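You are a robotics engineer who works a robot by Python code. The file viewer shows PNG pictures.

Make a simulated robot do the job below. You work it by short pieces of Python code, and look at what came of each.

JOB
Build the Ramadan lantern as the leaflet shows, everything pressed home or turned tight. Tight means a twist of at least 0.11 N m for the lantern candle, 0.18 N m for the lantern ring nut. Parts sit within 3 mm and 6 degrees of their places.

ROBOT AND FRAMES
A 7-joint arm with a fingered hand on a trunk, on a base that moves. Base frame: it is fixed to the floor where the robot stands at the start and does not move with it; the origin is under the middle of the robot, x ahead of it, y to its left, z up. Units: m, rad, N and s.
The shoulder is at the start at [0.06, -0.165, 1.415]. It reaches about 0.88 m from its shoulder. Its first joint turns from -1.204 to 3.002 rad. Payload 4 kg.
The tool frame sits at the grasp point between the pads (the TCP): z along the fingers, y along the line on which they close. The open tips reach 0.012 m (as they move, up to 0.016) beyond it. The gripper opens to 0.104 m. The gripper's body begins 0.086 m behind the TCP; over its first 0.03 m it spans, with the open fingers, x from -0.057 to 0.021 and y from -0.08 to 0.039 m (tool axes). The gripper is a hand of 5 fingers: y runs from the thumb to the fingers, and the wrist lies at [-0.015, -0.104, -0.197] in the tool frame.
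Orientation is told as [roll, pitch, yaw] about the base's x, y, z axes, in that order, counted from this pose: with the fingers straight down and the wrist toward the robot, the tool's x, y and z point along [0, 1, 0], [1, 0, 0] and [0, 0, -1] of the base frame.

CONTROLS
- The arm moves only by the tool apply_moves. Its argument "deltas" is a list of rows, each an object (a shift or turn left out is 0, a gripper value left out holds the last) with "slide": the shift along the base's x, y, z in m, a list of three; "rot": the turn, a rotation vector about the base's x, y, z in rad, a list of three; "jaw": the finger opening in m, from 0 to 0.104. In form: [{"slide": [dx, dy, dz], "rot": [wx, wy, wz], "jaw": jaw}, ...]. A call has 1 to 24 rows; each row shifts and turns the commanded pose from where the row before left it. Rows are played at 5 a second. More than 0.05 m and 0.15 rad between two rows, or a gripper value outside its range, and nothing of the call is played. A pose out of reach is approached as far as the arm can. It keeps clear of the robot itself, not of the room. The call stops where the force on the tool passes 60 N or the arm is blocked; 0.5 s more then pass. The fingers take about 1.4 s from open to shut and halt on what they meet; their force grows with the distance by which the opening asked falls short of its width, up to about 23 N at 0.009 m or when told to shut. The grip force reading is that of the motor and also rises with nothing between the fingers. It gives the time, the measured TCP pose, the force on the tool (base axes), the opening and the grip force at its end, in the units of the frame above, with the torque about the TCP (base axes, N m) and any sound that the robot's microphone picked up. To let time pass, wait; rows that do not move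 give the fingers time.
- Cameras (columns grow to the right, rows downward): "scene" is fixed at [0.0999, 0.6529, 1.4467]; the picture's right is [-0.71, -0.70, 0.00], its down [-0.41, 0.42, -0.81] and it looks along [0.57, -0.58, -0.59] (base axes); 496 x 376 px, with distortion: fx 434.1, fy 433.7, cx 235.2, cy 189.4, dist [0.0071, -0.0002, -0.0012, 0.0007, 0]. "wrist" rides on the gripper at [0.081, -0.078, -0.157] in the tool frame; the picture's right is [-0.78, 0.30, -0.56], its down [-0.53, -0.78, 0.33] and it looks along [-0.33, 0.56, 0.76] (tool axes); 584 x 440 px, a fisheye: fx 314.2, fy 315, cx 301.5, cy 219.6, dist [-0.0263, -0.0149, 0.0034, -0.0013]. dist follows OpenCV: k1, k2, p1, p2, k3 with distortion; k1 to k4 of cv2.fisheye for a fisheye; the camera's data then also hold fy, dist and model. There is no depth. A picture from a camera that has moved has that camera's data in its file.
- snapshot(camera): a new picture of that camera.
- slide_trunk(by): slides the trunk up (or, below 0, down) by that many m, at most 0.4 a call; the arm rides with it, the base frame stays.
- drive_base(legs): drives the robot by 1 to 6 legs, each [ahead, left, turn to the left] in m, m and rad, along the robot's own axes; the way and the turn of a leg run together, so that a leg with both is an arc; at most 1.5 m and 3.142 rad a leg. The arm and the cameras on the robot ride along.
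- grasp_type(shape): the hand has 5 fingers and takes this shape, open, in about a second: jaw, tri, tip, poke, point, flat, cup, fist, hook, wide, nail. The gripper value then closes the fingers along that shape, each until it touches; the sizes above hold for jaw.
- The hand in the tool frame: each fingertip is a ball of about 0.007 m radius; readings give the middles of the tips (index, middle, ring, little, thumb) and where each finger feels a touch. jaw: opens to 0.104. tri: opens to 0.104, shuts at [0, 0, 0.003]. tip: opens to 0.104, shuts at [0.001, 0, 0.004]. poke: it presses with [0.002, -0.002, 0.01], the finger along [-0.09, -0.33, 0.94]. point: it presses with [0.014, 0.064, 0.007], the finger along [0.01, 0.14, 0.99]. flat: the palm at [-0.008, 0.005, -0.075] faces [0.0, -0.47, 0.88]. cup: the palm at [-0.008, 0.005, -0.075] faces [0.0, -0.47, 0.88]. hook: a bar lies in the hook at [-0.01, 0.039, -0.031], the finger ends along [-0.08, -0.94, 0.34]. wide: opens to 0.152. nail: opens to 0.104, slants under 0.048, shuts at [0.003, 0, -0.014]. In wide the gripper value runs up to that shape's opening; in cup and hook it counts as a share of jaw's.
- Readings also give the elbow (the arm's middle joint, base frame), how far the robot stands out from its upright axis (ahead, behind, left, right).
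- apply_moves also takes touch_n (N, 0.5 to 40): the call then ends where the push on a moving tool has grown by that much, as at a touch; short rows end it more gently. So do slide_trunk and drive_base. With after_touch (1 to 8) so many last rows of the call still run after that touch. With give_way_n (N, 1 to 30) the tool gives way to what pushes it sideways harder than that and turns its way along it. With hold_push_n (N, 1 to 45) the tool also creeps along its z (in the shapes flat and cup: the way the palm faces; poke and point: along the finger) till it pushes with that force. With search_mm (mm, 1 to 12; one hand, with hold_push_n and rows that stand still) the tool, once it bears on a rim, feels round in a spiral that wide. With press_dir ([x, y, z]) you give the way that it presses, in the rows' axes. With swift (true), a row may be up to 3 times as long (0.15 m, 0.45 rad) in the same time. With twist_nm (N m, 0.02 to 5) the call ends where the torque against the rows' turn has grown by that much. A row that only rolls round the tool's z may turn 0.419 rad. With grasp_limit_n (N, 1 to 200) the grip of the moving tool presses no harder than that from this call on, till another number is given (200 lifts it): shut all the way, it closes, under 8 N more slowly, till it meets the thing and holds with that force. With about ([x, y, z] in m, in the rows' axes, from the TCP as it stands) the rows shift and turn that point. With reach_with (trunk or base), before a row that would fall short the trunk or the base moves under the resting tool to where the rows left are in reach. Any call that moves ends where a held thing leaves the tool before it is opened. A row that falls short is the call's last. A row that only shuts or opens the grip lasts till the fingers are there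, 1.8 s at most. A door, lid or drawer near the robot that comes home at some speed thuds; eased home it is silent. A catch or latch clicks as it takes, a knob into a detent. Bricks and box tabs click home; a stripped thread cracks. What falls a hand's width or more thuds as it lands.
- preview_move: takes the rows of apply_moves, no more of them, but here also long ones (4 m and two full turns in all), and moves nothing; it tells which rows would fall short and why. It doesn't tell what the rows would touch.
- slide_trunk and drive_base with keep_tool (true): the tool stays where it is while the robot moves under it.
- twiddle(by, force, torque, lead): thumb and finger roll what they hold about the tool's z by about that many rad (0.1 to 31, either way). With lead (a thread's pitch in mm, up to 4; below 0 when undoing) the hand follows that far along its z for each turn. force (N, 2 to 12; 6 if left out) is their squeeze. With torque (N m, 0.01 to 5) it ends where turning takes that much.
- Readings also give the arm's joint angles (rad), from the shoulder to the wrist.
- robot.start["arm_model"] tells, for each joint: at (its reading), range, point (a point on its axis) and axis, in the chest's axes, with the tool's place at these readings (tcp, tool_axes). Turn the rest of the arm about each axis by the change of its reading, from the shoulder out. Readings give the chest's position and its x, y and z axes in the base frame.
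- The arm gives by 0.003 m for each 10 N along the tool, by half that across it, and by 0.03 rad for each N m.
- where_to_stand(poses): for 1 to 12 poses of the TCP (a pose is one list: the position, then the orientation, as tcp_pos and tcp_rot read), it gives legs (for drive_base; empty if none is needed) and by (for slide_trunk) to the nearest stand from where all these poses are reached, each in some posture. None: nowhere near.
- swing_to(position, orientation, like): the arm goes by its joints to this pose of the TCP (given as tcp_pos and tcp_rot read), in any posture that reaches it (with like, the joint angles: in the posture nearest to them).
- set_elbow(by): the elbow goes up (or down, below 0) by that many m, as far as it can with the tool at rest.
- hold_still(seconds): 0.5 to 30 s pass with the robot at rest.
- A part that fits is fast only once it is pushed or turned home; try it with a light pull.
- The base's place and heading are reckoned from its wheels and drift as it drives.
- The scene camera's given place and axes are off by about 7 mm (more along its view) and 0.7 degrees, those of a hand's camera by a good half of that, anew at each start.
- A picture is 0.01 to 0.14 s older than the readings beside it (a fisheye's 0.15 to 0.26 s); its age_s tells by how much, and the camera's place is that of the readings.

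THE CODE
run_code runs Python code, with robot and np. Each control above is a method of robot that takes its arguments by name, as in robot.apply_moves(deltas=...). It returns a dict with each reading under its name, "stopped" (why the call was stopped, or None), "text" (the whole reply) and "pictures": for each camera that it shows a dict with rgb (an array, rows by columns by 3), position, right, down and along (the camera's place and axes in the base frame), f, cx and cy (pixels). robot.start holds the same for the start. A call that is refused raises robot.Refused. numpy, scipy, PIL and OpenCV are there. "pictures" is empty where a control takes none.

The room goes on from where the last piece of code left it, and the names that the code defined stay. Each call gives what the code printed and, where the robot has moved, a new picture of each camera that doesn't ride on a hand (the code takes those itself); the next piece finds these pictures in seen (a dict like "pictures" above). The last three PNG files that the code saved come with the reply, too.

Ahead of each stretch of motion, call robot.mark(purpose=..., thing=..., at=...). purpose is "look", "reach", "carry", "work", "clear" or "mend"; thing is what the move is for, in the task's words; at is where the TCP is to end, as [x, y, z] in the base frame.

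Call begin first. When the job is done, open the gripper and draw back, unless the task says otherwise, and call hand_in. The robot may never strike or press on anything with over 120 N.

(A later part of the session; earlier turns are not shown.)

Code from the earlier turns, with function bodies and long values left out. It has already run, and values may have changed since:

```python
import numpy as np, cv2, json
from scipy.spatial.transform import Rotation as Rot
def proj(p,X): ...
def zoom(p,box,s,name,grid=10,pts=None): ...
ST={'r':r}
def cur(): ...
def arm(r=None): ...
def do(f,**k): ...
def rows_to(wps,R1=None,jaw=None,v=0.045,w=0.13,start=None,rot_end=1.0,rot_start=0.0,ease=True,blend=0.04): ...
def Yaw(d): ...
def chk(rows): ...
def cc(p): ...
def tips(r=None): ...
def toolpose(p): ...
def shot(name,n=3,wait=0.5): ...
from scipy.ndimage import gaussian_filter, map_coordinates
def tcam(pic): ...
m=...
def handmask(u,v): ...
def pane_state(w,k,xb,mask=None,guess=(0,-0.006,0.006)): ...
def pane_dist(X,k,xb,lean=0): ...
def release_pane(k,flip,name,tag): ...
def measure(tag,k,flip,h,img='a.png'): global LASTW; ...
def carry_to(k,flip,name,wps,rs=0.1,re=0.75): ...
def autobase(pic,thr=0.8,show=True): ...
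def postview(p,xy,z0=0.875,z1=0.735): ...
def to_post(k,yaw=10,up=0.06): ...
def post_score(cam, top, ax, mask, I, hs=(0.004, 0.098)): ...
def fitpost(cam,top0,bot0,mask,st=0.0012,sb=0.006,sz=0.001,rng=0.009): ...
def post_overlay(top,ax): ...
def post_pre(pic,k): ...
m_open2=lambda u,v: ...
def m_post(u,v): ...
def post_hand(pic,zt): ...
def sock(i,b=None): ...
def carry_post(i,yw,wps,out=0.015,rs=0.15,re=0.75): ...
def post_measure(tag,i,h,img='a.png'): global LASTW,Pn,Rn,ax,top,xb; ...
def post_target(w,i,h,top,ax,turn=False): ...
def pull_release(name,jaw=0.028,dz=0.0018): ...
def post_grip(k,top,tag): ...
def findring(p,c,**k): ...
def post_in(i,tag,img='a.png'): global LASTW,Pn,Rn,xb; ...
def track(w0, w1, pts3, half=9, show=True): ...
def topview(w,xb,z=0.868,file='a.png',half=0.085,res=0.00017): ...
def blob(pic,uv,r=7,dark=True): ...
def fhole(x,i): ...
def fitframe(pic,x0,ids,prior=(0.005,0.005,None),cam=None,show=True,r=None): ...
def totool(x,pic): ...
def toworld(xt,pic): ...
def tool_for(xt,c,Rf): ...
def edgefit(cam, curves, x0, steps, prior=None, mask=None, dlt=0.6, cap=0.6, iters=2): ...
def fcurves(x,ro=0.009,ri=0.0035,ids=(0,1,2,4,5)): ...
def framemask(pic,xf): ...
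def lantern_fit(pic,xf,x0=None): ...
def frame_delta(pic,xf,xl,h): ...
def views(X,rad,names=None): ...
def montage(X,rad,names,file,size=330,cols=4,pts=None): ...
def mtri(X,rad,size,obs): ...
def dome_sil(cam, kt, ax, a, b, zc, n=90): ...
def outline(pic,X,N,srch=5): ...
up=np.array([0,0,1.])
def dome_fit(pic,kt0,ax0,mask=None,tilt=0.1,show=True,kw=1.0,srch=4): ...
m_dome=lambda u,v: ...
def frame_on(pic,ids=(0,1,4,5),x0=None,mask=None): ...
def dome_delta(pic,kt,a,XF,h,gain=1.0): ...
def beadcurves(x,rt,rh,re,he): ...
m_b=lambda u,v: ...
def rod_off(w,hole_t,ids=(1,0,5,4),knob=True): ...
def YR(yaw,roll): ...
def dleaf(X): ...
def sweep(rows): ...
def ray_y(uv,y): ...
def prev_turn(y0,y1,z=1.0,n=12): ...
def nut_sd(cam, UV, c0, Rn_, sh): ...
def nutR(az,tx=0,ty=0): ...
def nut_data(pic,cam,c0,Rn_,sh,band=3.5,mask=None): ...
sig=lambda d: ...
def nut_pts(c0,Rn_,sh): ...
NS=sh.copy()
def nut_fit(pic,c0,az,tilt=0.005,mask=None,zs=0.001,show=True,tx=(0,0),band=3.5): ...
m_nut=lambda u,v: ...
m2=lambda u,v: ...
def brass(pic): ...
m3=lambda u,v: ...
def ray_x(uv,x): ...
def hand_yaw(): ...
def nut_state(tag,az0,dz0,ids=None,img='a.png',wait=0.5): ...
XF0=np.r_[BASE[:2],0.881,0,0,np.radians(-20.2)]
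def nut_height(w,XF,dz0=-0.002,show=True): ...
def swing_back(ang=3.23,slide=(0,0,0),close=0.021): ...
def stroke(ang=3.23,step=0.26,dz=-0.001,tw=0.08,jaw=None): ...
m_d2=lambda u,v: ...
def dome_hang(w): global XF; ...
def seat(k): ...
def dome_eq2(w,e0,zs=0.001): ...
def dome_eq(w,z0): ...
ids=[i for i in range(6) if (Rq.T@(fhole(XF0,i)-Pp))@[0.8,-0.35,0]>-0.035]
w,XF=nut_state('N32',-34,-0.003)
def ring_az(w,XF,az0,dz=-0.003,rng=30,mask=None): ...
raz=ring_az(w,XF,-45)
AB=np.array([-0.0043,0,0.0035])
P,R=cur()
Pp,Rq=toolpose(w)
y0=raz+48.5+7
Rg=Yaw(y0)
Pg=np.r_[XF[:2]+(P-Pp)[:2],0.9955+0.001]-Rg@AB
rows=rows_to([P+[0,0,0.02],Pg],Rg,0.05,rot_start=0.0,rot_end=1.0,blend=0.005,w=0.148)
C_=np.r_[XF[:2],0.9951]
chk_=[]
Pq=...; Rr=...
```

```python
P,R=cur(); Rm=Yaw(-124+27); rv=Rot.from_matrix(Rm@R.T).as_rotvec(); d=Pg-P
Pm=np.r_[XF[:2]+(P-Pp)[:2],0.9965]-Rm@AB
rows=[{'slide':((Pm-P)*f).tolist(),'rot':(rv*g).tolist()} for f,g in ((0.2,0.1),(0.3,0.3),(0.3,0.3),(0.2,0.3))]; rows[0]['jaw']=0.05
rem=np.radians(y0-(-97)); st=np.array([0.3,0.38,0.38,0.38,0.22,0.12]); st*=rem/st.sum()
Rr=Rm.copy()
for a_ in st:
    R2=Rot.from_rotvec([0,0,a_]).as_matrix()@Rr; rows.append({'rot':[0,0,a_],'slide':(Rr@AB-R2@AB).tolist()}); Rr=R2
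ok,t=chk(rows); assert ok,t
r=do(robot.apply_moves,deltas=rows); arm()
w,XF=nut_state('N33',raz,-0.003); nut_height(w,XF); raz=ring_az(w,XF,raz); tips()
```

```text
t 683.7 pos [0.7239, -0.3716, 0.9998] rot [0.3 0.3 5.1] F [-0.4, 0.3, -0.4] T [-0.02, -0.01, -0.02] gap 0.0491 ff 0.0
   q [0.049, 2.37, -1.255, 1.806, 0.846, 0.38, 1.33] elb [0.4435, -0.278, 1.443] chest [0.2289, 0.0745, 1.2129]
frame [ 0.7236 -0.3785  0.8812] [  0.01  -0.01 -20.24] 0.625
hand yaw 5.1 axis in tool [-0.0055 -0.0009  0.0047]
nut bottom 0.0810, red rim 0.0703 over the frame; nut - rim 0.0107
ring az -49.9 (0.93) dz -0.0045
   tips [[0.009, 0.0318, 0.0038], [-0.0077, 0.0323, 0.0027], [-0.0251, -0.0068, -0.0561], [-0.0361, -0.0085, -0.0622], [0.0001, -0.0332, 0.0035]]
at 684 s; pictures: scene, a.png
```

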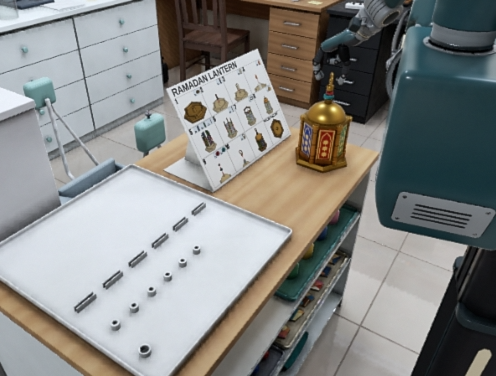

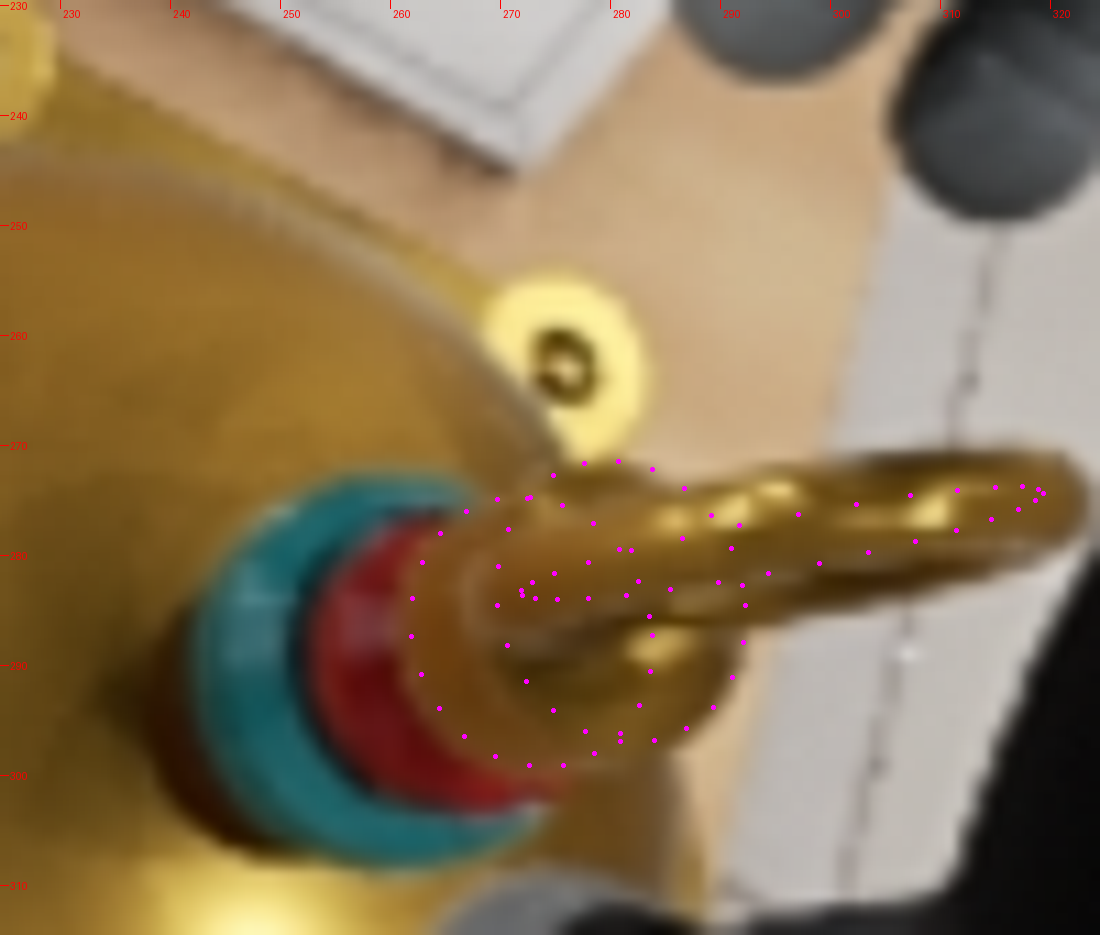

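```python
print(cur(), hand_yaw(), AB, raz)
print(tips())
zoom(robot.snapshot(camera='scene')['pictures']['scene'],(285,60,365,180),8,'b.png')
w=robot.snapshot(camera='wrist')['pictures']['wrist']
from PIL import Image
Image.fromarray(w['rgb']).resize((1168,880),Image.LANCZOS).save('c.png')
```

```text
(array([ 0.7242, -0.3718,  1.0001]), array([[-0.0889,  0.996 , -0.0034],
       [ 0.996 ,  0.0889,  0.0047],
       [ 0.005 , -0.003 , -1.    ]])) 5.099324376664327 [-0.0043  0.      0.0035] -49.92857142857143
   tips [[0.009, 0.0318, 0.0038], [-0.0077, 0.0323, 0.0027], [-0.0251, -0.0068, -0.0561], [-0.0361, -0.0085, -0.0622], [0.0001, -0.0332, 0.0035]]
None
at 684 s; pictures: b.png, c.png
```

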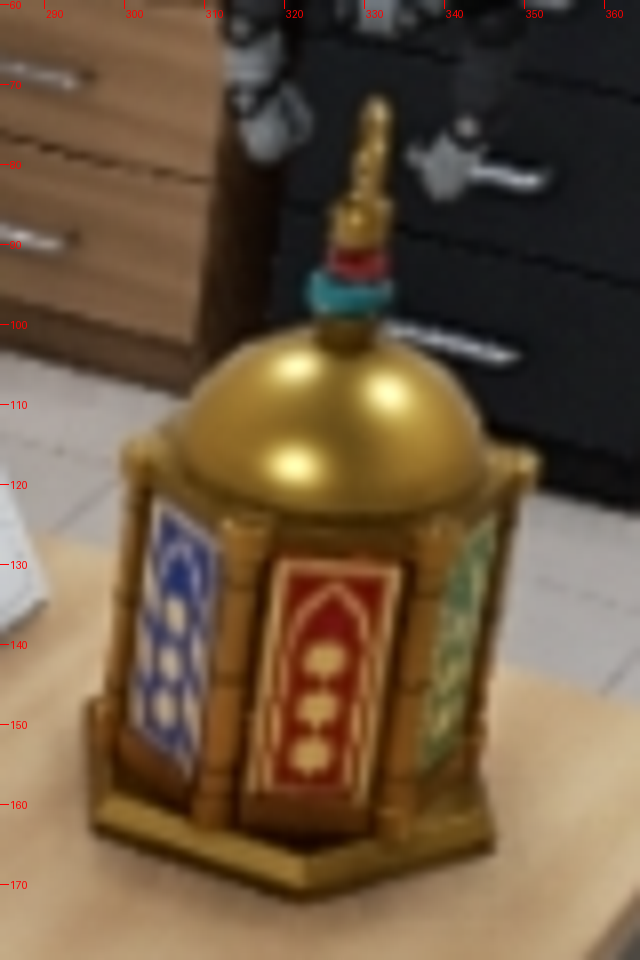

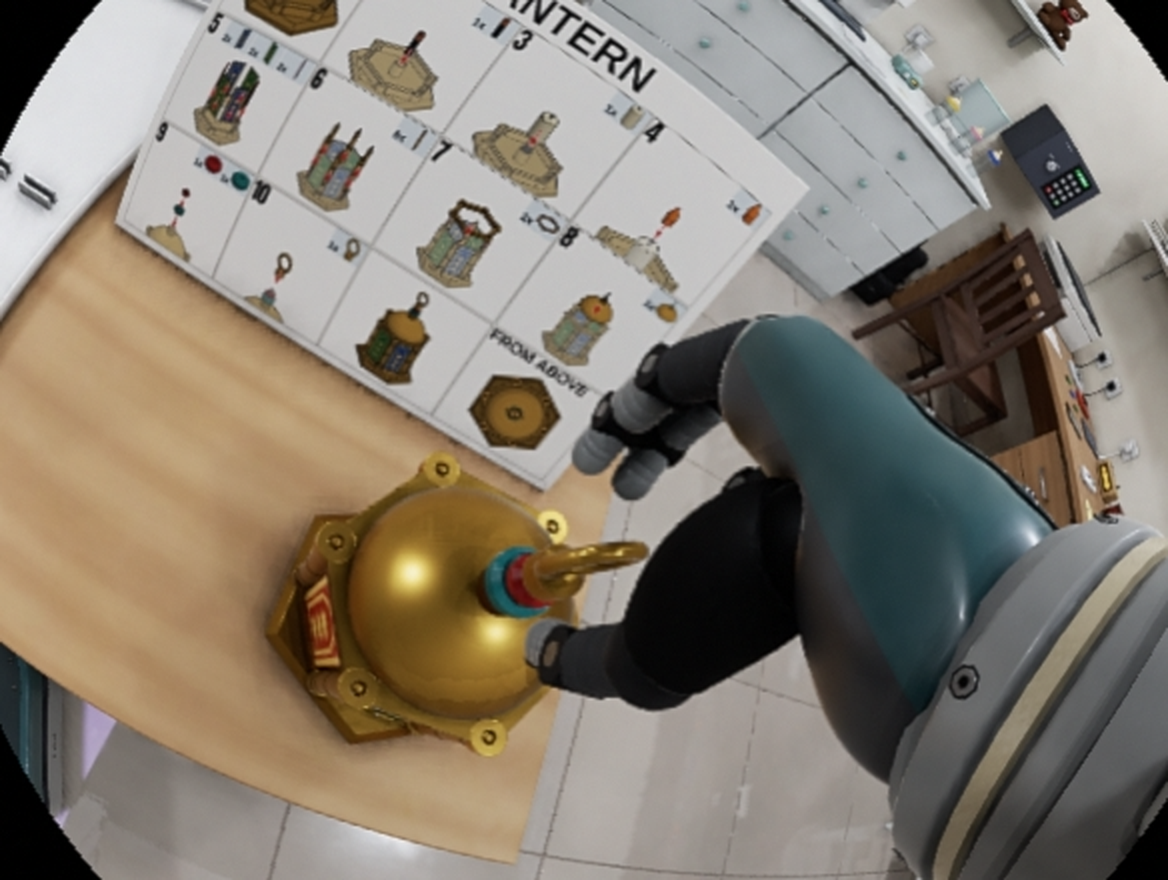

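```python
from scipy.spatial.transform import Rotation as Rot
def turn_rows(st,dz=0.0,extra=None):
    P_,R_=cur(); rows=[]; tot=sum(abs(a) for a in st); Rr=R_.copy()
    for a in st:
        R2=Rot.from_rotvec([0,0,a]).as_matrix()@Rr
        s=Rr@AB-R2@AB; s[2]=dz*abs(a)/tot
        rows.append({'rot':[0,0,float(a)],'slide':s.tolist()}); Rr=R2
    return rows
def stroke3(ang=3.19,step=0.22,dz=-0.0005,tw=0.08,jaw=0.021,shift=(0,0,0),**k):
    n=int(np.ceil((ang-0.47)/step)); st=[-0.1,-0.15]+[-(ang-0.47)/n]*n+[-0.14,-0.08]
    rows=turn_rows(st,dz)
    if jaw: rows=[{'jaw':jaw,'slide':list(map(float,shift)),'rot':[0,0,0]}]+([{'slide':[0,0,0],'rot':[0,0,0]}] if np.any(shift) else [])+rows
    ok,t=chk(rows); assert ok,t
    return do(robot.apply_moves,deltas=rows,twist_nm=tw,**k)
P_,R_=cur()
robot.mark(purpose='work',thing='ring nut',at=[0.719,-0.382,0.999])
r=stroke3(ang=3.19,step=0.2,shift=R_@np.array([-0.0012,-0.0009,0]))
print(r['text']); print(hand_yaw())
w,XF=nut_state('n30',hand_yaw()-48.5,-0.002)
nut_height(w,XF); raz=ring_az(w,XF,hand_yaw()-48.5)
print(ST['r']['text'])
```

```text
t 689.4 pos [0.7225, -0.3818, 1.0005] rot [  -0.1    0.2 -177.4] F [0.5, -1.3, -0.2] T [-0.03, 0.0, 0.02] gap 0.0196 ff 0.2
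   > touch: [-, [-0.0131, 0.0127, 0.0035], -, -, [0.0055, -0.0129, 0.0039]]
time: 689.4
tcp_pos: [0.7225, -0.3818, 1.0005]
tcp_rot: [-0.002, 0.004, -3.096]
contact_force: [0.5, -1.3, -0.2]
torque: [-0.03, 0.0, 0.02]
finger_gap: 0.0196
finger_force: 0.2
shape: tri
fingertips: [[0.0099, 0.0172, 0.004], [-0.009, 0.0164, 0.0032], [-0.0256, -0.0075, -0.0544], [-0.0368, -0.0078, -0.0599], [0.0003, -0.0189, 0.003]]
touch: [-, [-0.0131, 0.0127, 0.0035], -, -, [0.0055, -0.0129, 0.0039]]
joint angles: [-0.419, 2.063, -0.419, 1.197, 2.285, -1.679, 2.937]
elbow: [0.547, -0.2921, 1.3449]
joints allow a turn about the tool's z of: [0.349, -6.283]
trunk travel left (down, up): [-0.707, 0.203]
robot x, y, heading: [0.2253, 0.0772, 0.42]
stands out: [0.431, 0.24, 0.24, 0.707]
chest position: [0.2305, 0.0749, 1.2131]
chest axes: [[0.9122, 0.4097, -0.0013], [-0.4096, 0.9122, 0.0048], [0.0032, -0.0038, 1.0]]
-177.38773337250288
frame [ 0.723  -0.3784  0.8813] [ -0.02   0.04 -20.27] 0.568
hand yaw -177.4 axis in tool [-0.0039 -0.0002  0.0034]
nut bottom 0.0824, red rim 0.0737 over the frame; nut - rim 0.0087
ring az -224.6 (0.87) dz -0.0041
time: 689.9
tcp_pos: [0.7225, -0.382, 1.0007]
tcp_rot: [-0.002, 0.004, -3.096]
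contact_force: [-0.1, -1.1, -1.0]
mean force: [0.31, -0.47, 0.39]
torque: [-0.03, 0.01, 0.02]
finger_gap: 0.0191
finger_force: 0.1
shape: tri
fingertips: [[0.0099, 0.0172, 0.004], [-0.0096, 0.018, 0.0042], [-0.0256, -0.0075, -0.0544], [-0.0368, -0.0078, -0.0599], [-0.0008, -0.0182, 0.0029]]
touch: [-, [-0.0143, 0.0142, 0.0036], -, -, [0.0043, -0.0133, 0.0033]]
joint angles: [-0.419, 2.063, -0.419, 1.197, 2.285, -1.679, 2.937]
elbow: [0.547, -0.2921, 1.3449]
trunk travel left (down, up): [-0.707, 0.203]
robot x, y, heading: [0.2253, 0.0772, 0.42]
stands out: [0.431, 0.24, 0.24, 0.707]
chest position: [0.2305, 0.075, 1.2131]
chest axes: [[0.9122, 0.4097, -0.0013], [-0.4097, 0.9122, 0.0048], [0.0032, -0.0038, 1.0]]
at 690 s; pictures: scene, a.png
```

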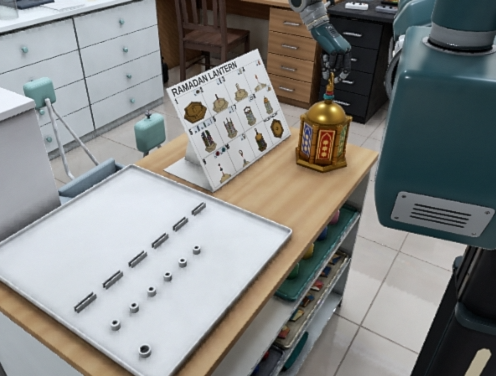

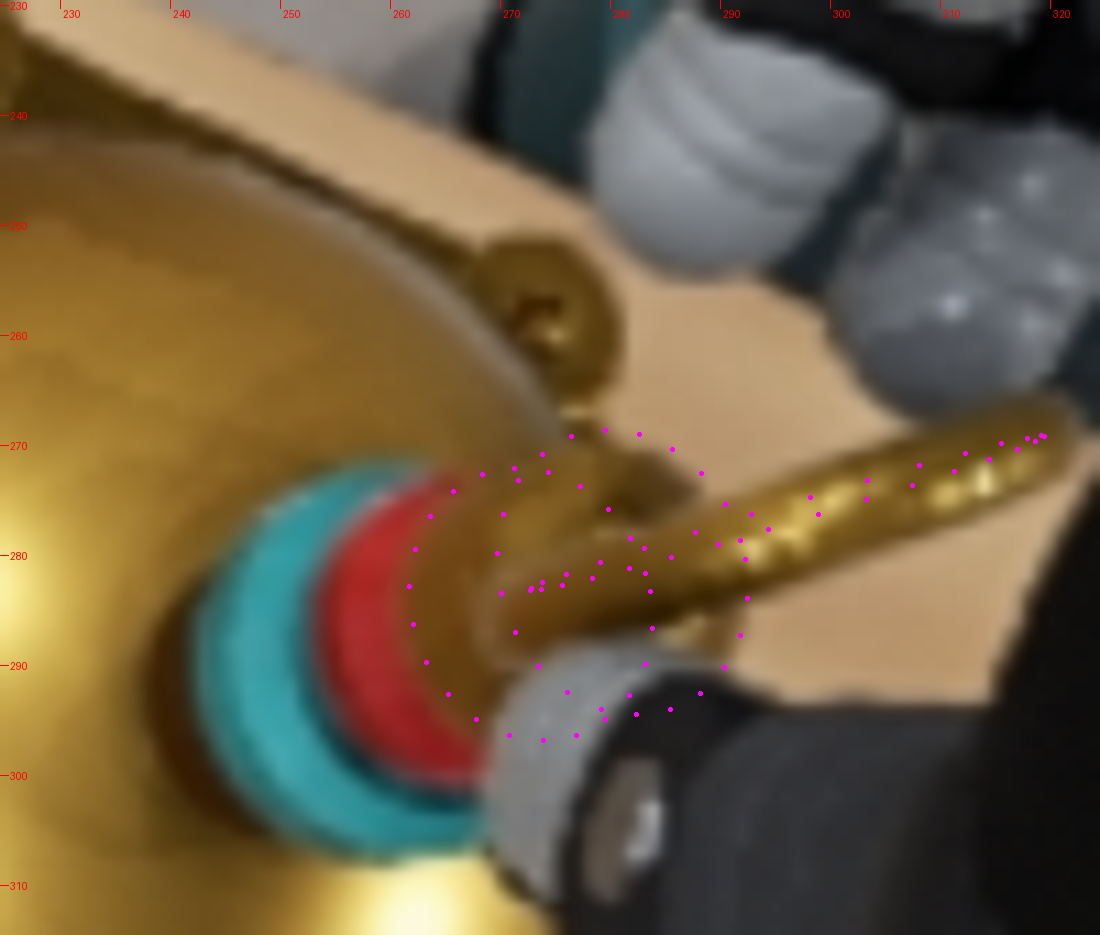

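```python
def back3(ang=3.26,dz=-0.001,shift=(0,0,0)):
    st=np.array([0.12,0.28]+[0.38]*6+[0.28,0.13]); st*=ang/st.sum()
    rows=turn_rows(list(st),dz); rows[0]['jaw']=0.048
    rows[0]['slide']=(np.array(rows[0]['slide'])+shift).tolist()
    ok,t=chk(rows); assert ok,t
    r=do(robot.apply_moves,deltas=rows); assert not r['stopped']; return r
r=back3(np.radians(187),dz=-0.0015)
w,XF=nut_state('n31',-44.6,-0.004)
nut_height(w,XF,dz0=-0.004); raz=ring_az(w,XF,-44.6,dz=-0.004)
print(ST['r']['mean force'],cur()[0])
```

```text
t 693.1 pos [0.7225, -0.3744, 0.9998] rot [0.1 0.1 9.4] F [0.3, -0.7, 0.3] T [-0.01, -0.02, 0.0] gap 0.0468 ff 0.1
frame [ 0.7242 -0.3785  0.8817] [  0.02  -0.02 -20.23] 0.627
hand yaw 9.4 axis in tool [-0.0045  0.0004  0.0039]
nut bottom 0.0803, red rim 0.0704 over the frame; nut - rim 0.0099
ring az -40.6 (0.95) dz -0.0055
[0.23, 0.12, -0.2] [ 0.7233 -0.3729  0.9991]
at 694 s; pictures: scene, a.png
```

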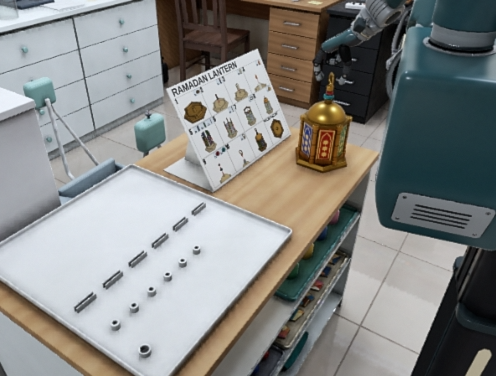

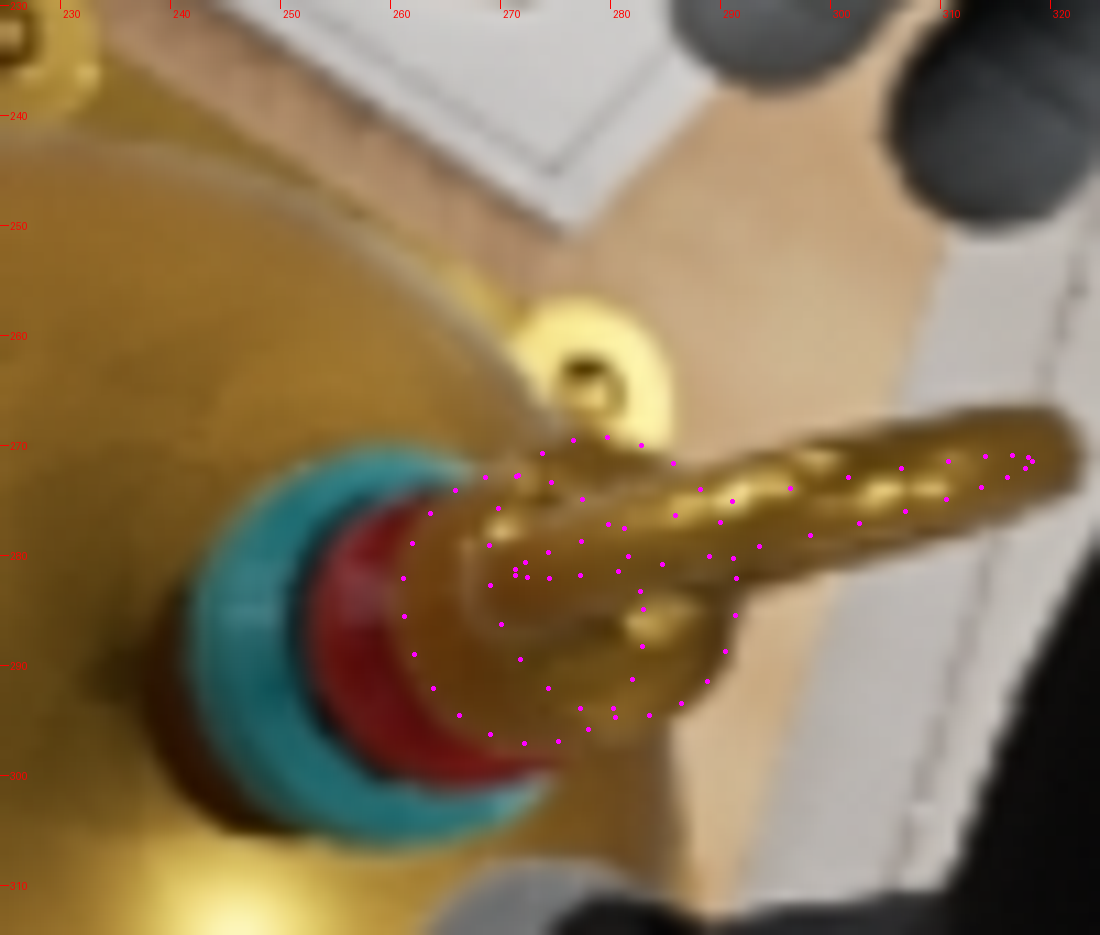

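```python
LOG=[]
def cycle(tag,step=0.2,dzb=-0.0005,dz0=-0.004,tw=0.08):
    hy=hand_yaw()
    r=stroke3(ang=np.radians(hy+178),step=step,dz=0,tw=tw)
    if r['stopped']: print('STOP',r['stopped']); return False
    w,XF=nut_state(tag+'a',hand_yaw()-48.5,dz0,img='a.png'); h=nut_height(w,XF,dz0=dz0); m=ST['r']
    print('   mean',m['mean force'],m['torque'],m['touch']); LOG.append((tag+'a',h[0]-h[1]))
    if np.hypot(*m['mean force'][:2])>1.6: return False
    Pp,Rq=toolpose(w); e=Rq.T@(XF[:3]+[0,0,0.115]-Pp)-AB
    back3(np.radians(187),dz=dzb)
    w,XF=nut_state(tag+'b',-44,dz0,img='c.png'); h=nut_height(w,XF,dz0=dz0); LOG.append((tag+'b',h[0]-h[1]))
    return True
for k in (2,3):
    if not cycle('s%d'%k): break
print(LOG)
```

```text
t 695.7 pos [0.7227, -0.374, 0.9975] rot [ 0.5  0.3 -0.3] F [0.9, 0.3, -0.1] T [0.0, 0.04, 0.03] gap 0.0211 ff 0.1
   > stopped in row 4: the held thing left the tool; the commanded pose is now the measured one
STOP stopped in row 4: the held thing left the tool; the commanded pose is now the measured one
[]
at 696 s; pictures: scene
```

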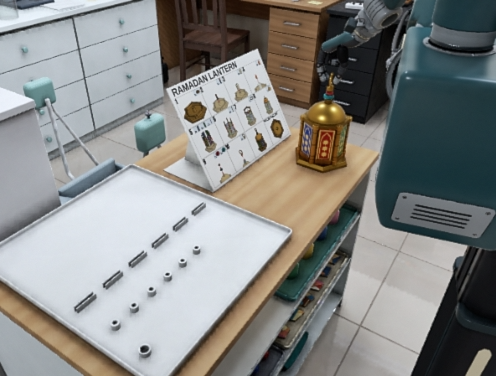

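```python
w,XF=nut_state('n32',hand_yaw()-48.5,-0.004); h=nut_height(w,XF,dz0=-0.004); raz=ring_az(w,XF,hand_yaw()-48.5,dz=-0.004)
m=ST['r']; print(m['mean force'],m['torque'],m['touch'],m['finger_gap'],m['tcp_pos'],m['tcp_rot']); tips()
zoom(robot.snapshot(camera='scene')['pictures']['scene'],(285,60,365,180),8,'b.png')
```

```text
frame [ 0.7226 -0.3782  0.8797] [  0.01  -0.01 -20.19] 0.633
hand yaw -0.2 axis in tool [-0.0042  0.0006  0.0026]
nut bottom 0.0803, red rim 0.0708 over the frame; nut - rim 0.0095
ring az -61.2 (0.96) dz -0.0055
Traceback (most recent call last):
  File "code217", line 2, in <module>
    m=ST['r']; print(m['mean force'],m['torque'],m['touch'],m['finger_gap'],m['tcp_pos'],m['tcp_rot']); tips()
                                                 ~^^^^^^^^^
KeyError: 'touch'
at 696 s; pictures: scene, a.png
```

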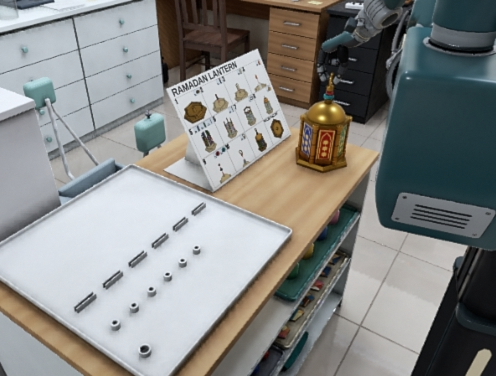

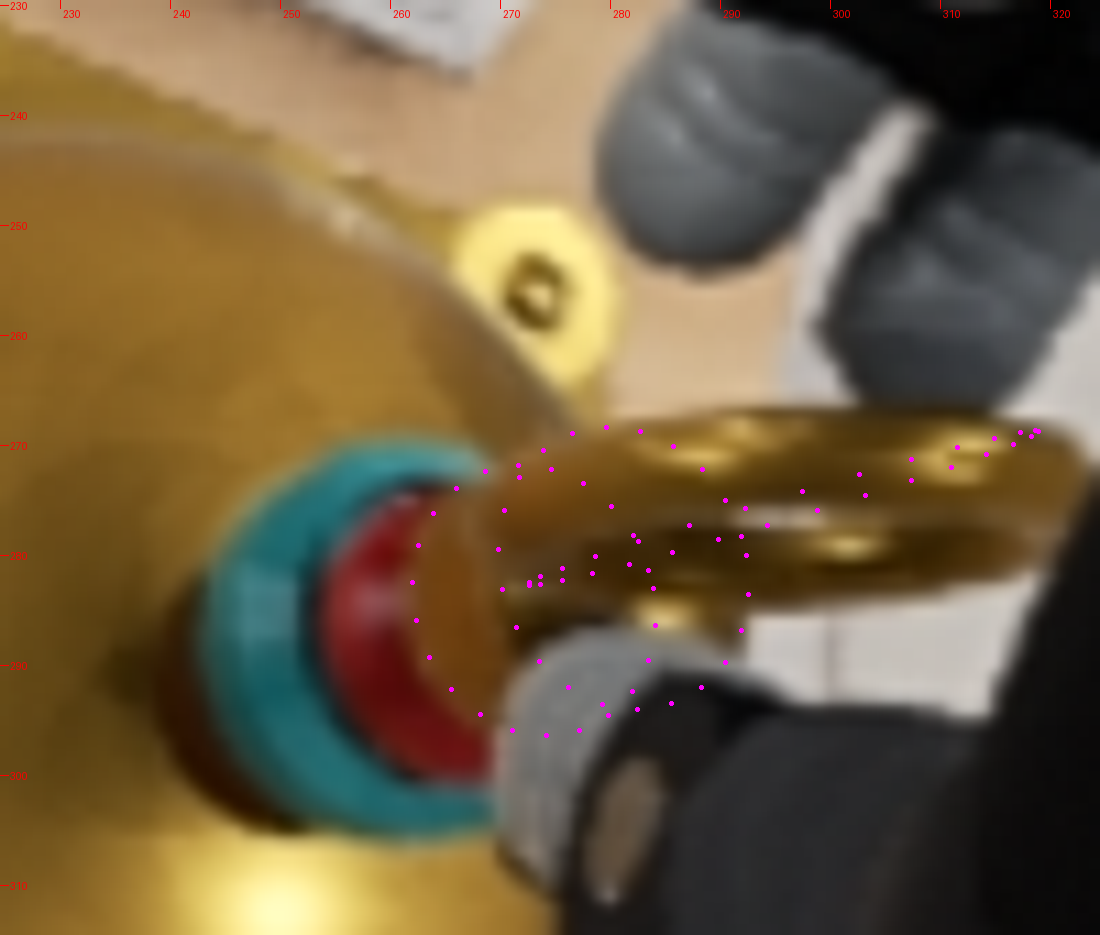

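```python
def cycle(tag,step=0.2,dzb=-0.0005,dz0=-0.0045,tw=0.08,jaw=0.021,back=192):
    hy=hand_yaw()
    r=stroke3(ang=np.radians(hy+178),step=step,dz=0,tw=tw,jaw=jaw)
    if r['stopped']: print('STOP',r['stopped']); return False
    w,XF=nut_state(tag+'a',hand_yaw()-48.5,dz0,img='a.png'); h=nut_height(w,XF,dz0=dz0); m=ST['r']
    print('   mean',m['mean force'],m['torque'],m.get('touch')); LOG.append((tag+'a',round(h[0]-h[1],4)))
    if np.hypot(*m['mean force'][:2])>1.6: return False
    back3(np.radians(back),dz=dzb)
    w,XF=nut_state(tag+'b',-44,dz0,img='c.png'); h=nut_height(w,XF,dz0=dz0); LOG.append((tag+'b',round(h[0]-h[1],4)))
    return True
if cycle('s2',jaw=None): cycle('s3')
print(LOG)
```

```text
t 701.0 pos [0.7218, -0.382, 0.9985] rot [   0.1    0.1 -177.7] F [1.1, -0.4, 0.3] T [0.0, -0.01, 0.05] gap 0.0233 ff 0.0
   > touch: [-, [-0.0132, 0.0133, 0.0044], -, -, [0.0043, -0.0141, 0.0022]]
frame [ 0.723  -0.3778  0.8812] [ -0.01  -0.04 -20.12] 0.590
hand yaw -177.7 axis in tool [-0.0048 -0.0005  0.0027]
nut bottom 0.0805, red rim 0.0726 over the frame; nut - rim 0.0079
   mean [0.98, -0.37, 0.65] [0.02, 0.02, 0.02] [None, [-0.0139, 0.0135, 0.0043], None, None, [0.0046, -0.0137, 0.004]]
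t 704.9 pos [0.7221, -0.3737, 0.9982] rot [ 0.5  0.1 14.1] F [0.0, -0.8, 0.8] T [0.0, -0.04, -0.01] gap 0.0483 ff 0.1
frame [ 0.7231 -0.3785  0.8798] [  0.02  -0.01 -20.38] 0.626
hand yaw 14.1 axis in tool [-0.0036  0.0003  0.0023]
nut bottom 0.0796, red rim 0.0708 over the frame; nut - rim 0.0088
t 711.4 pos [0.7214, -0.3817, 0.9969] rot [   0.3   -0.2 -177.5] F [1.1, 0.6, 0.2] T [-0.02, -0.02, 0.03] gap 0.02 ff 0.0
   > touch: [-, [-0.0132, 0.0125, 0.0043], -, -, [0.0048, -0.0138, 0.0033]]
frame [ 0.7233 -0.3796  0.881 ] [ -0.05  -0.   -20.03] 0.594
hand yaw -177.6 axis in tool [-0.0042 -0.0013  0.0017]
nut bottom 0.0805, red rim 0.0724 over the frame; nut - rim 0.0081
   mean [0.76, 0.29, -0.11] [0.0, -0.02, 0.02] [None, None, None, None, [0.0054, -0.0134, 0.0023]]
t 715.1 pos [0.7221, -0.3737, 0.9972] rot [ 0.3  0.1 14.2] F [0.7, 0.3, -0.7] T [0.0, 0.02, 0.0] gap 0.0474 ff 0.0
frame [ 0.724  -0.3783  0.8811] [  0.01  -0.01 -20.35] 0.635
hand yaw 14.2 axis in tool [-0.0045  0.0006  0.0019]
nut bottom 0.0792, red rim 0.0705 over the frame; nut - rim 0.0087
[('s2a', np.float64(0.0079)), ('s2b', np.float64(0.0088)), ('s3a', np.float64(0.0081)), ('s3b', np.float64(0.0087))]
at 716 s; pictures: scene, a.png, c.png
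```

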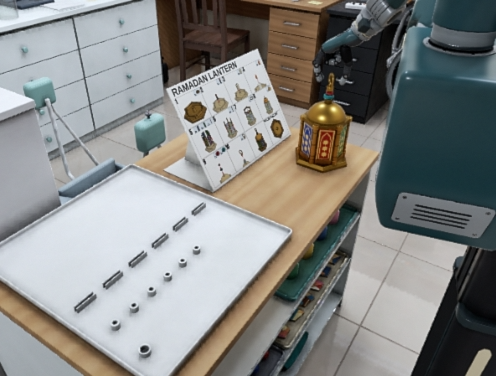

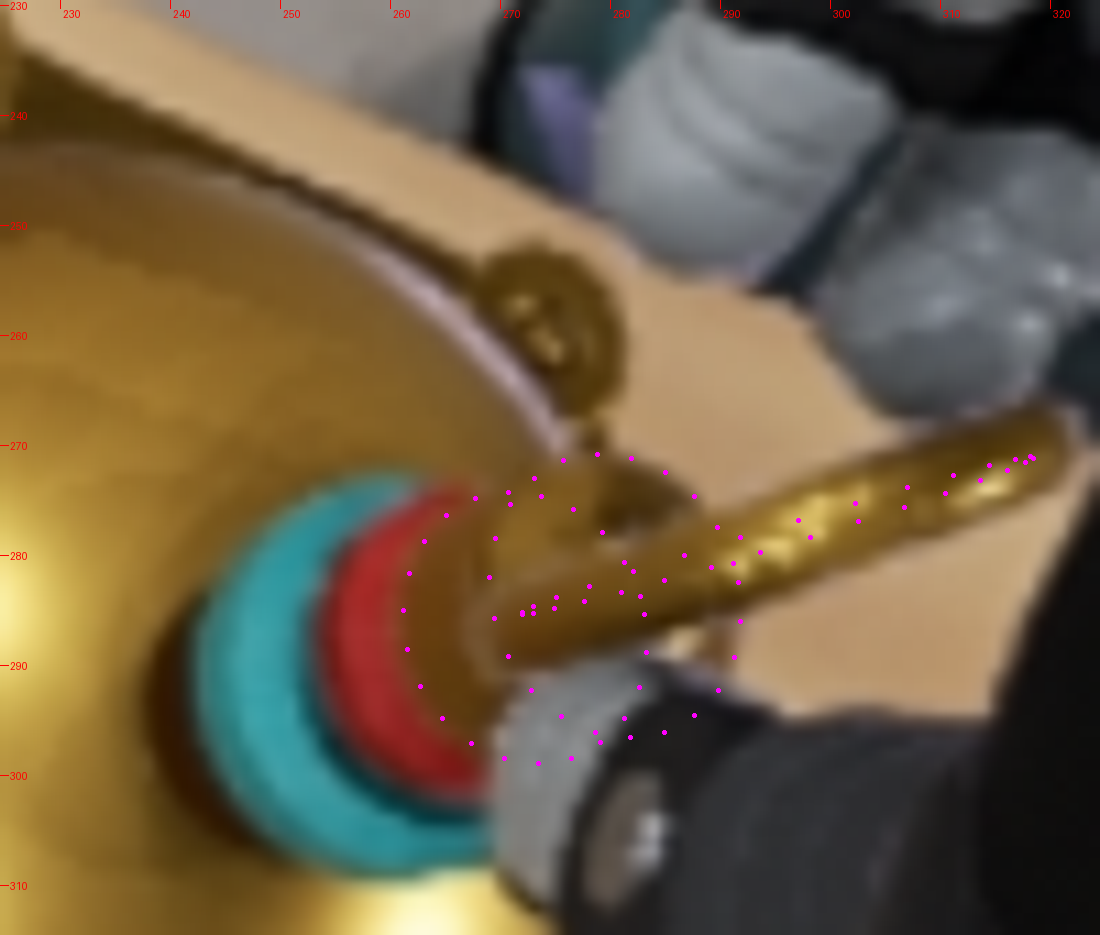

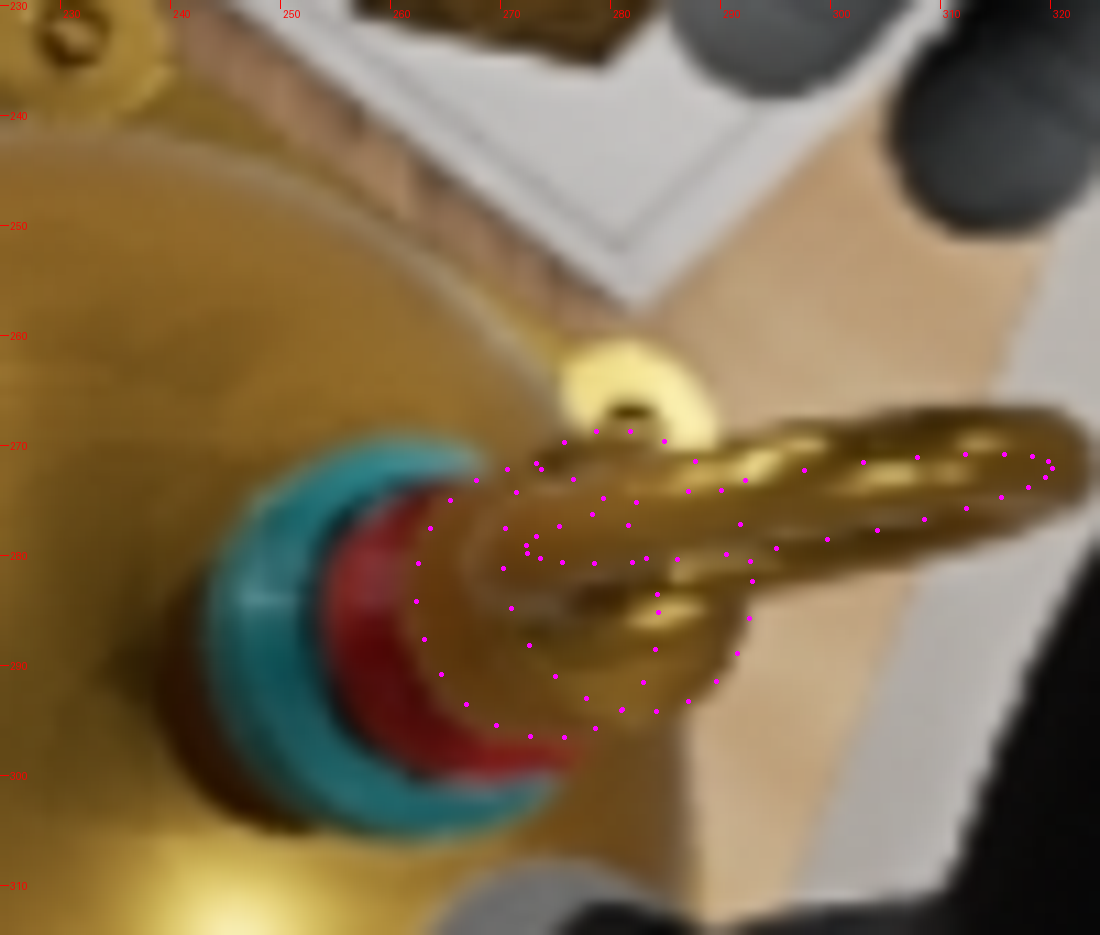

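```python
if cycle('s4',dzb=-0.0003,back=190,dz0=-0.005): cycle('s5',dzb=-0.0003,back=190,dz0=-0.005)
print([(a,float(b)) for a,b in LOG])
```

```text
t 721.5 pos [0.7218, -0.383, 0.9971] rot [   0.3   -0.1 -177.8] F [0.6, 0.3, -0.5] T [-0.05, -0.01, 0.0] gap 0.0188 ff 0.1
   > touch: [-, [-0.0127, 0.0138, 0.0042], -, -, [0.0056, -0.0137, 0.0033]]
frame [ 0.7234 -0.3781  0.8804] [  0.02  -0.04 -20.11] 0.580
hand yaw -177.8 axis in tool [-0.0047 -0.0007  0.0004]
nut bottom 0.0797, red rim 0.0715 over the frame; nut - rim 0.0082
   mean [1.21, 0.23, -0.27] [-0.01, 0.02, 0.01] [None, None, None, None, [0.0045, -0.0136, 0.0033]]
t 725.0 pos [0.7206, -0.3748, 0.9951] rot [ 0.2  0.2 11.9] F [0.1, -0.4, 0.4] T [0.0, -0.01, 0.01] gap 0.047 ff 0.1
frame [ 0.7229 -0.3786  0.8802] [  0.01   0.   -20.2 ] 0.613
hand yaw 11.9 axis in tool [-0.0045  0.0017  0.0013]
nut bottom 0.0791, red rim 0.0708 over the frame; nut - rim 0.0083
t 731.6 pos [0.7226, -0.3821, 0.9974] rot [   0.4    0.2 -177.9] F [0.2, 0.6, 0.9] T [-0.02, -0.02, 0.04] gap 0.0209 ff 0.1
   > touch: [-, [-0.0131, 0.0128, 0.0044], -, -, [0.0051, -0.0139, 0.0036]]
frame [ 0.7236 -0.3783  0.8809] [ -0.02  -0.   -19.99] 0.567
hand yaw -177.9 axis in tool [-0.0045 -0.0006  0.0006]
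nut bottom 0.0785, red rim 0.0707 over the frame; nut - rim 0.0078
   mean [0.25, 0.75, -0.4] [-0.02, 0.0, 0.0] [None, None, None, None, [0.0053, -0.0141, 0.0034]]
t 735.3 pos [0.7213, -0.3753, 0.9963] rot [ 0.4  0.3 12.3] F [0.7, -0.1, 0.5] T [0.02, -0.01, 0.01] gap 0.0471 ff 0.1
frame [ 0.7252 -0.3781  0.8802] [  0.    -0.   -20.28] 0.619
hand yaw 12.1 axis in tool [-0.0046  0.0009  0.0009]
nut bottom 0.0780, red rim 0.0705 over the frame; nut - rim 0.0075
[('s2a', 0.0079), ('s2b', 0.0088), ('s3a', 0.0081), ('s3b', 0.0087), ('s4a', 0.0082), ('s4b', 0.0083), ('s5a', 0.0078), ('s5b', 0.0075)]
at 736 s; pictures: scene, a.png, c.png
```

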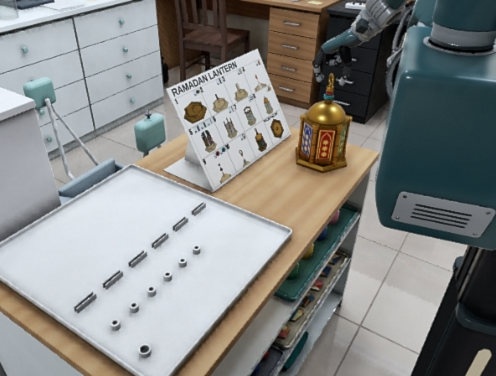

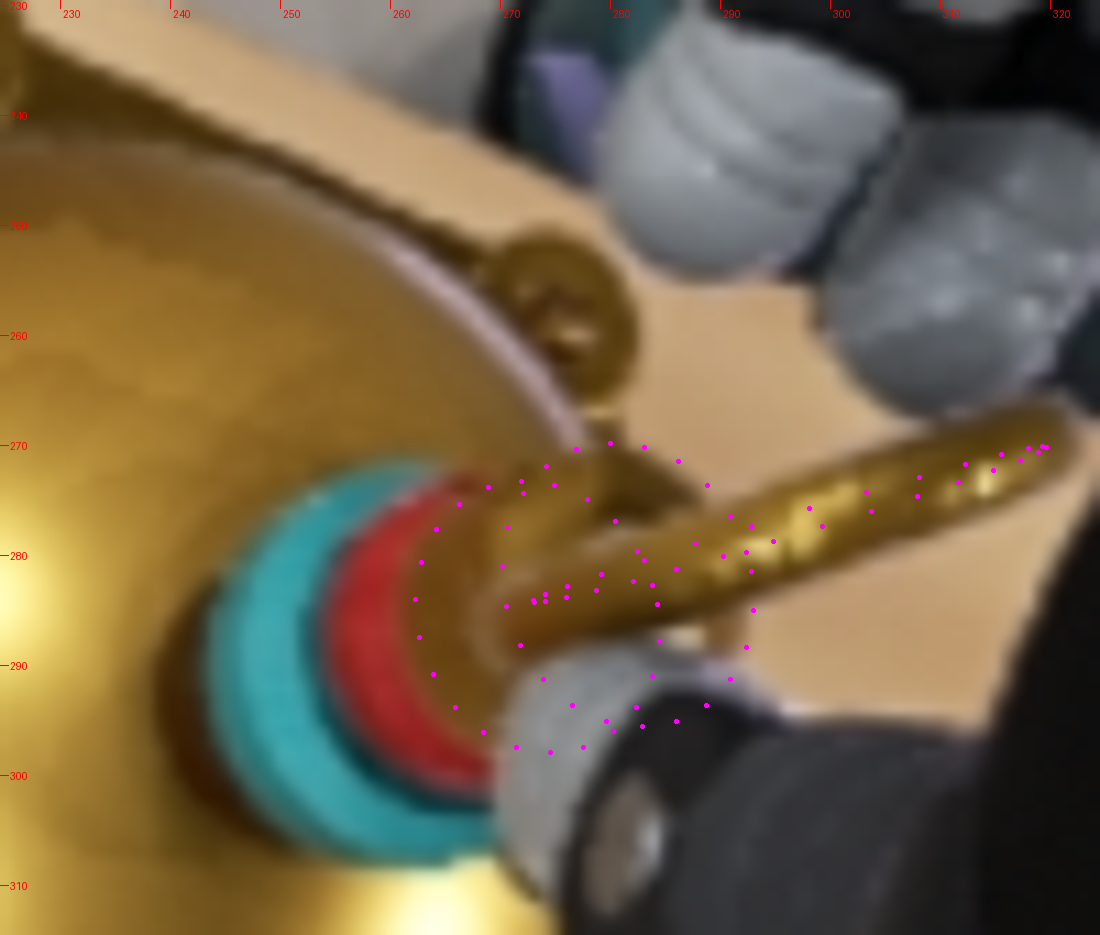

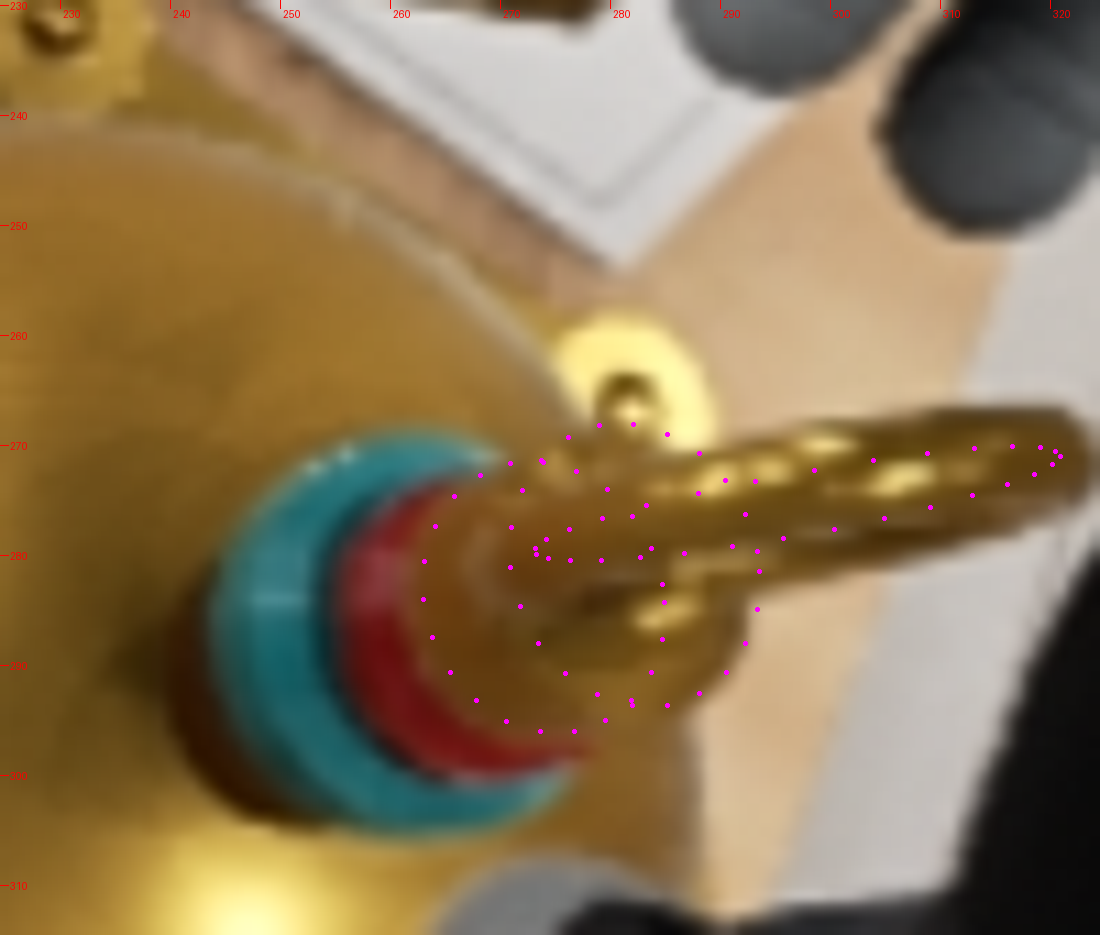

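```python
def stroke3(ang=3.19,step=None,dz=0,tw=0.07,jaw=0.021,shift=(0,0,0),**k):
    n=23 if jaw else 24
    n=min(n,max(2,int(np.ceil(ang/0.1))))
    st=np.ones(n); st[0]=0.7; st[-1]=0.7; st*=-ang/st.sum()
    rows=turn_rows(list(st),dz)
    if jaw: rows=[{'jaw':jaw,'slide':[0,0,0],'rot':[0,0,0]}]+rows
    ok,t=chk(rows); assert ok,t
    return do(robot.apply_moves,deltas=rows,twist_nm=tw,**k)
if cycle('s6',dzb=-0.0003,back=190,dz0=-0.007,tw=0.07): cycle('s7',dzb=-0.0003,back=190,dz0=-0.007,tw=0.07)
print([(a,float(b)) for a,b in LOG])
```

```text
t 742.1 pos [0.7229, -0.3818, 0.9973] rot [   0.5   -0.2 -178.2] F [0.0, 0.4, 0.9] T [0.01, 0.0, 0.01] gap 0.0206 ff 0.0
   > touch: [-, [-0.0128, 0.0146, 0.0039], -, -, [0.0041, -0.013, 0.0027]]
frame [ 0.7227 -0.3774  0.8798] [ -0.02   0.01 -19.74] 0.570
hand yaw -178.1 axis in tool [-0.0053  0.0008  0.0017]
nut bottom 0.0783, red rim 0.0719 over the frame; nut - rim 0.0064
   mean [0.17, 0.06, 0.73] [0.01, 0.04, 0.04] [None, [-0.0143, 0.013, 0.0025], None, None, [0.005, -0.0137, 0.0031]]
t 745.2 pos [0.7214, -0.3745, 0.9978] rot [ 0.3 -0.1 12.1] F [0.0, 0.6, 0.0] T [0.03, 0.02, 0.03] gap 0.0482 ff 0.0
frame [ 0.7238 -0.3787  0.8798] [  0.01   0.01 -20.13] 0.611
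hand yaw 12.0 axis in tool [-0.0047  0.0014  0.0024]
nut bottom 0.0786, red rim 0.0714 over the frame; nut - rim 0.0072
t 752.1 pos [0.7231, -0.3819, 0.9965] rot [   0.5   -0.1 -177.8] F [1.6, 0.7, -0.3] T [-0.02, 0.01, 0.04] gap 0.0212 ff 0.2
   > touch: [-, [-0.0134, 0.0115, 0.0046], -, -, [0.0053, -0.0152, 0.004]]
frame [ 0.7231 -0.3779  0.8812] [ -0.    -0.03 -20.24] 0.606
hand yaw -177.8 axis in tool [-0.0042 -0.002   0.0004]
nut bottom 0.0781, red rim 0.0716 over the frame; nut - rim 0.0065
   mean [1.16, -0.02, -0.18] [-0.02, 0.01, 0.0] [None, [-0.0132, 0.012, 0.0042], None, None, [0.005, -0.0146, 0.0033]]
t 755.9 pos [0.7205, -0.3727, 0.997] rot [ 0.3  0.3 12.1] F [-0.6, 1.1, -0.7] T [-0.01, 0.0, 0.01] gap 0.0454 ff 0.1
frame [ 0.7235 -0.3777  0.8805] [  0.01  -0.01 -20.37] 0.617
hand yaw 12.1 axis in tool [-0.0043  0.0015  0.0016]
nut bottom 0.0773, red rim 0.0708 over the frame; nut - rim 0.0065
[('s2a', 0.0079), ('s2b', 0.0088), ('s3a', 0.0081), ('s3b', 0.0087), ('s4a', 0.0082), ('s4b', 0.0083), ('s5a', 0.0078), ('s5b', 0.0075), ('s6a', 0.0064), ('s6b', 0.0072), ('s7a', 0.0065), ('s7b', 0.0065)]
at 756 s; pictures: scene, a.png, c.png
```

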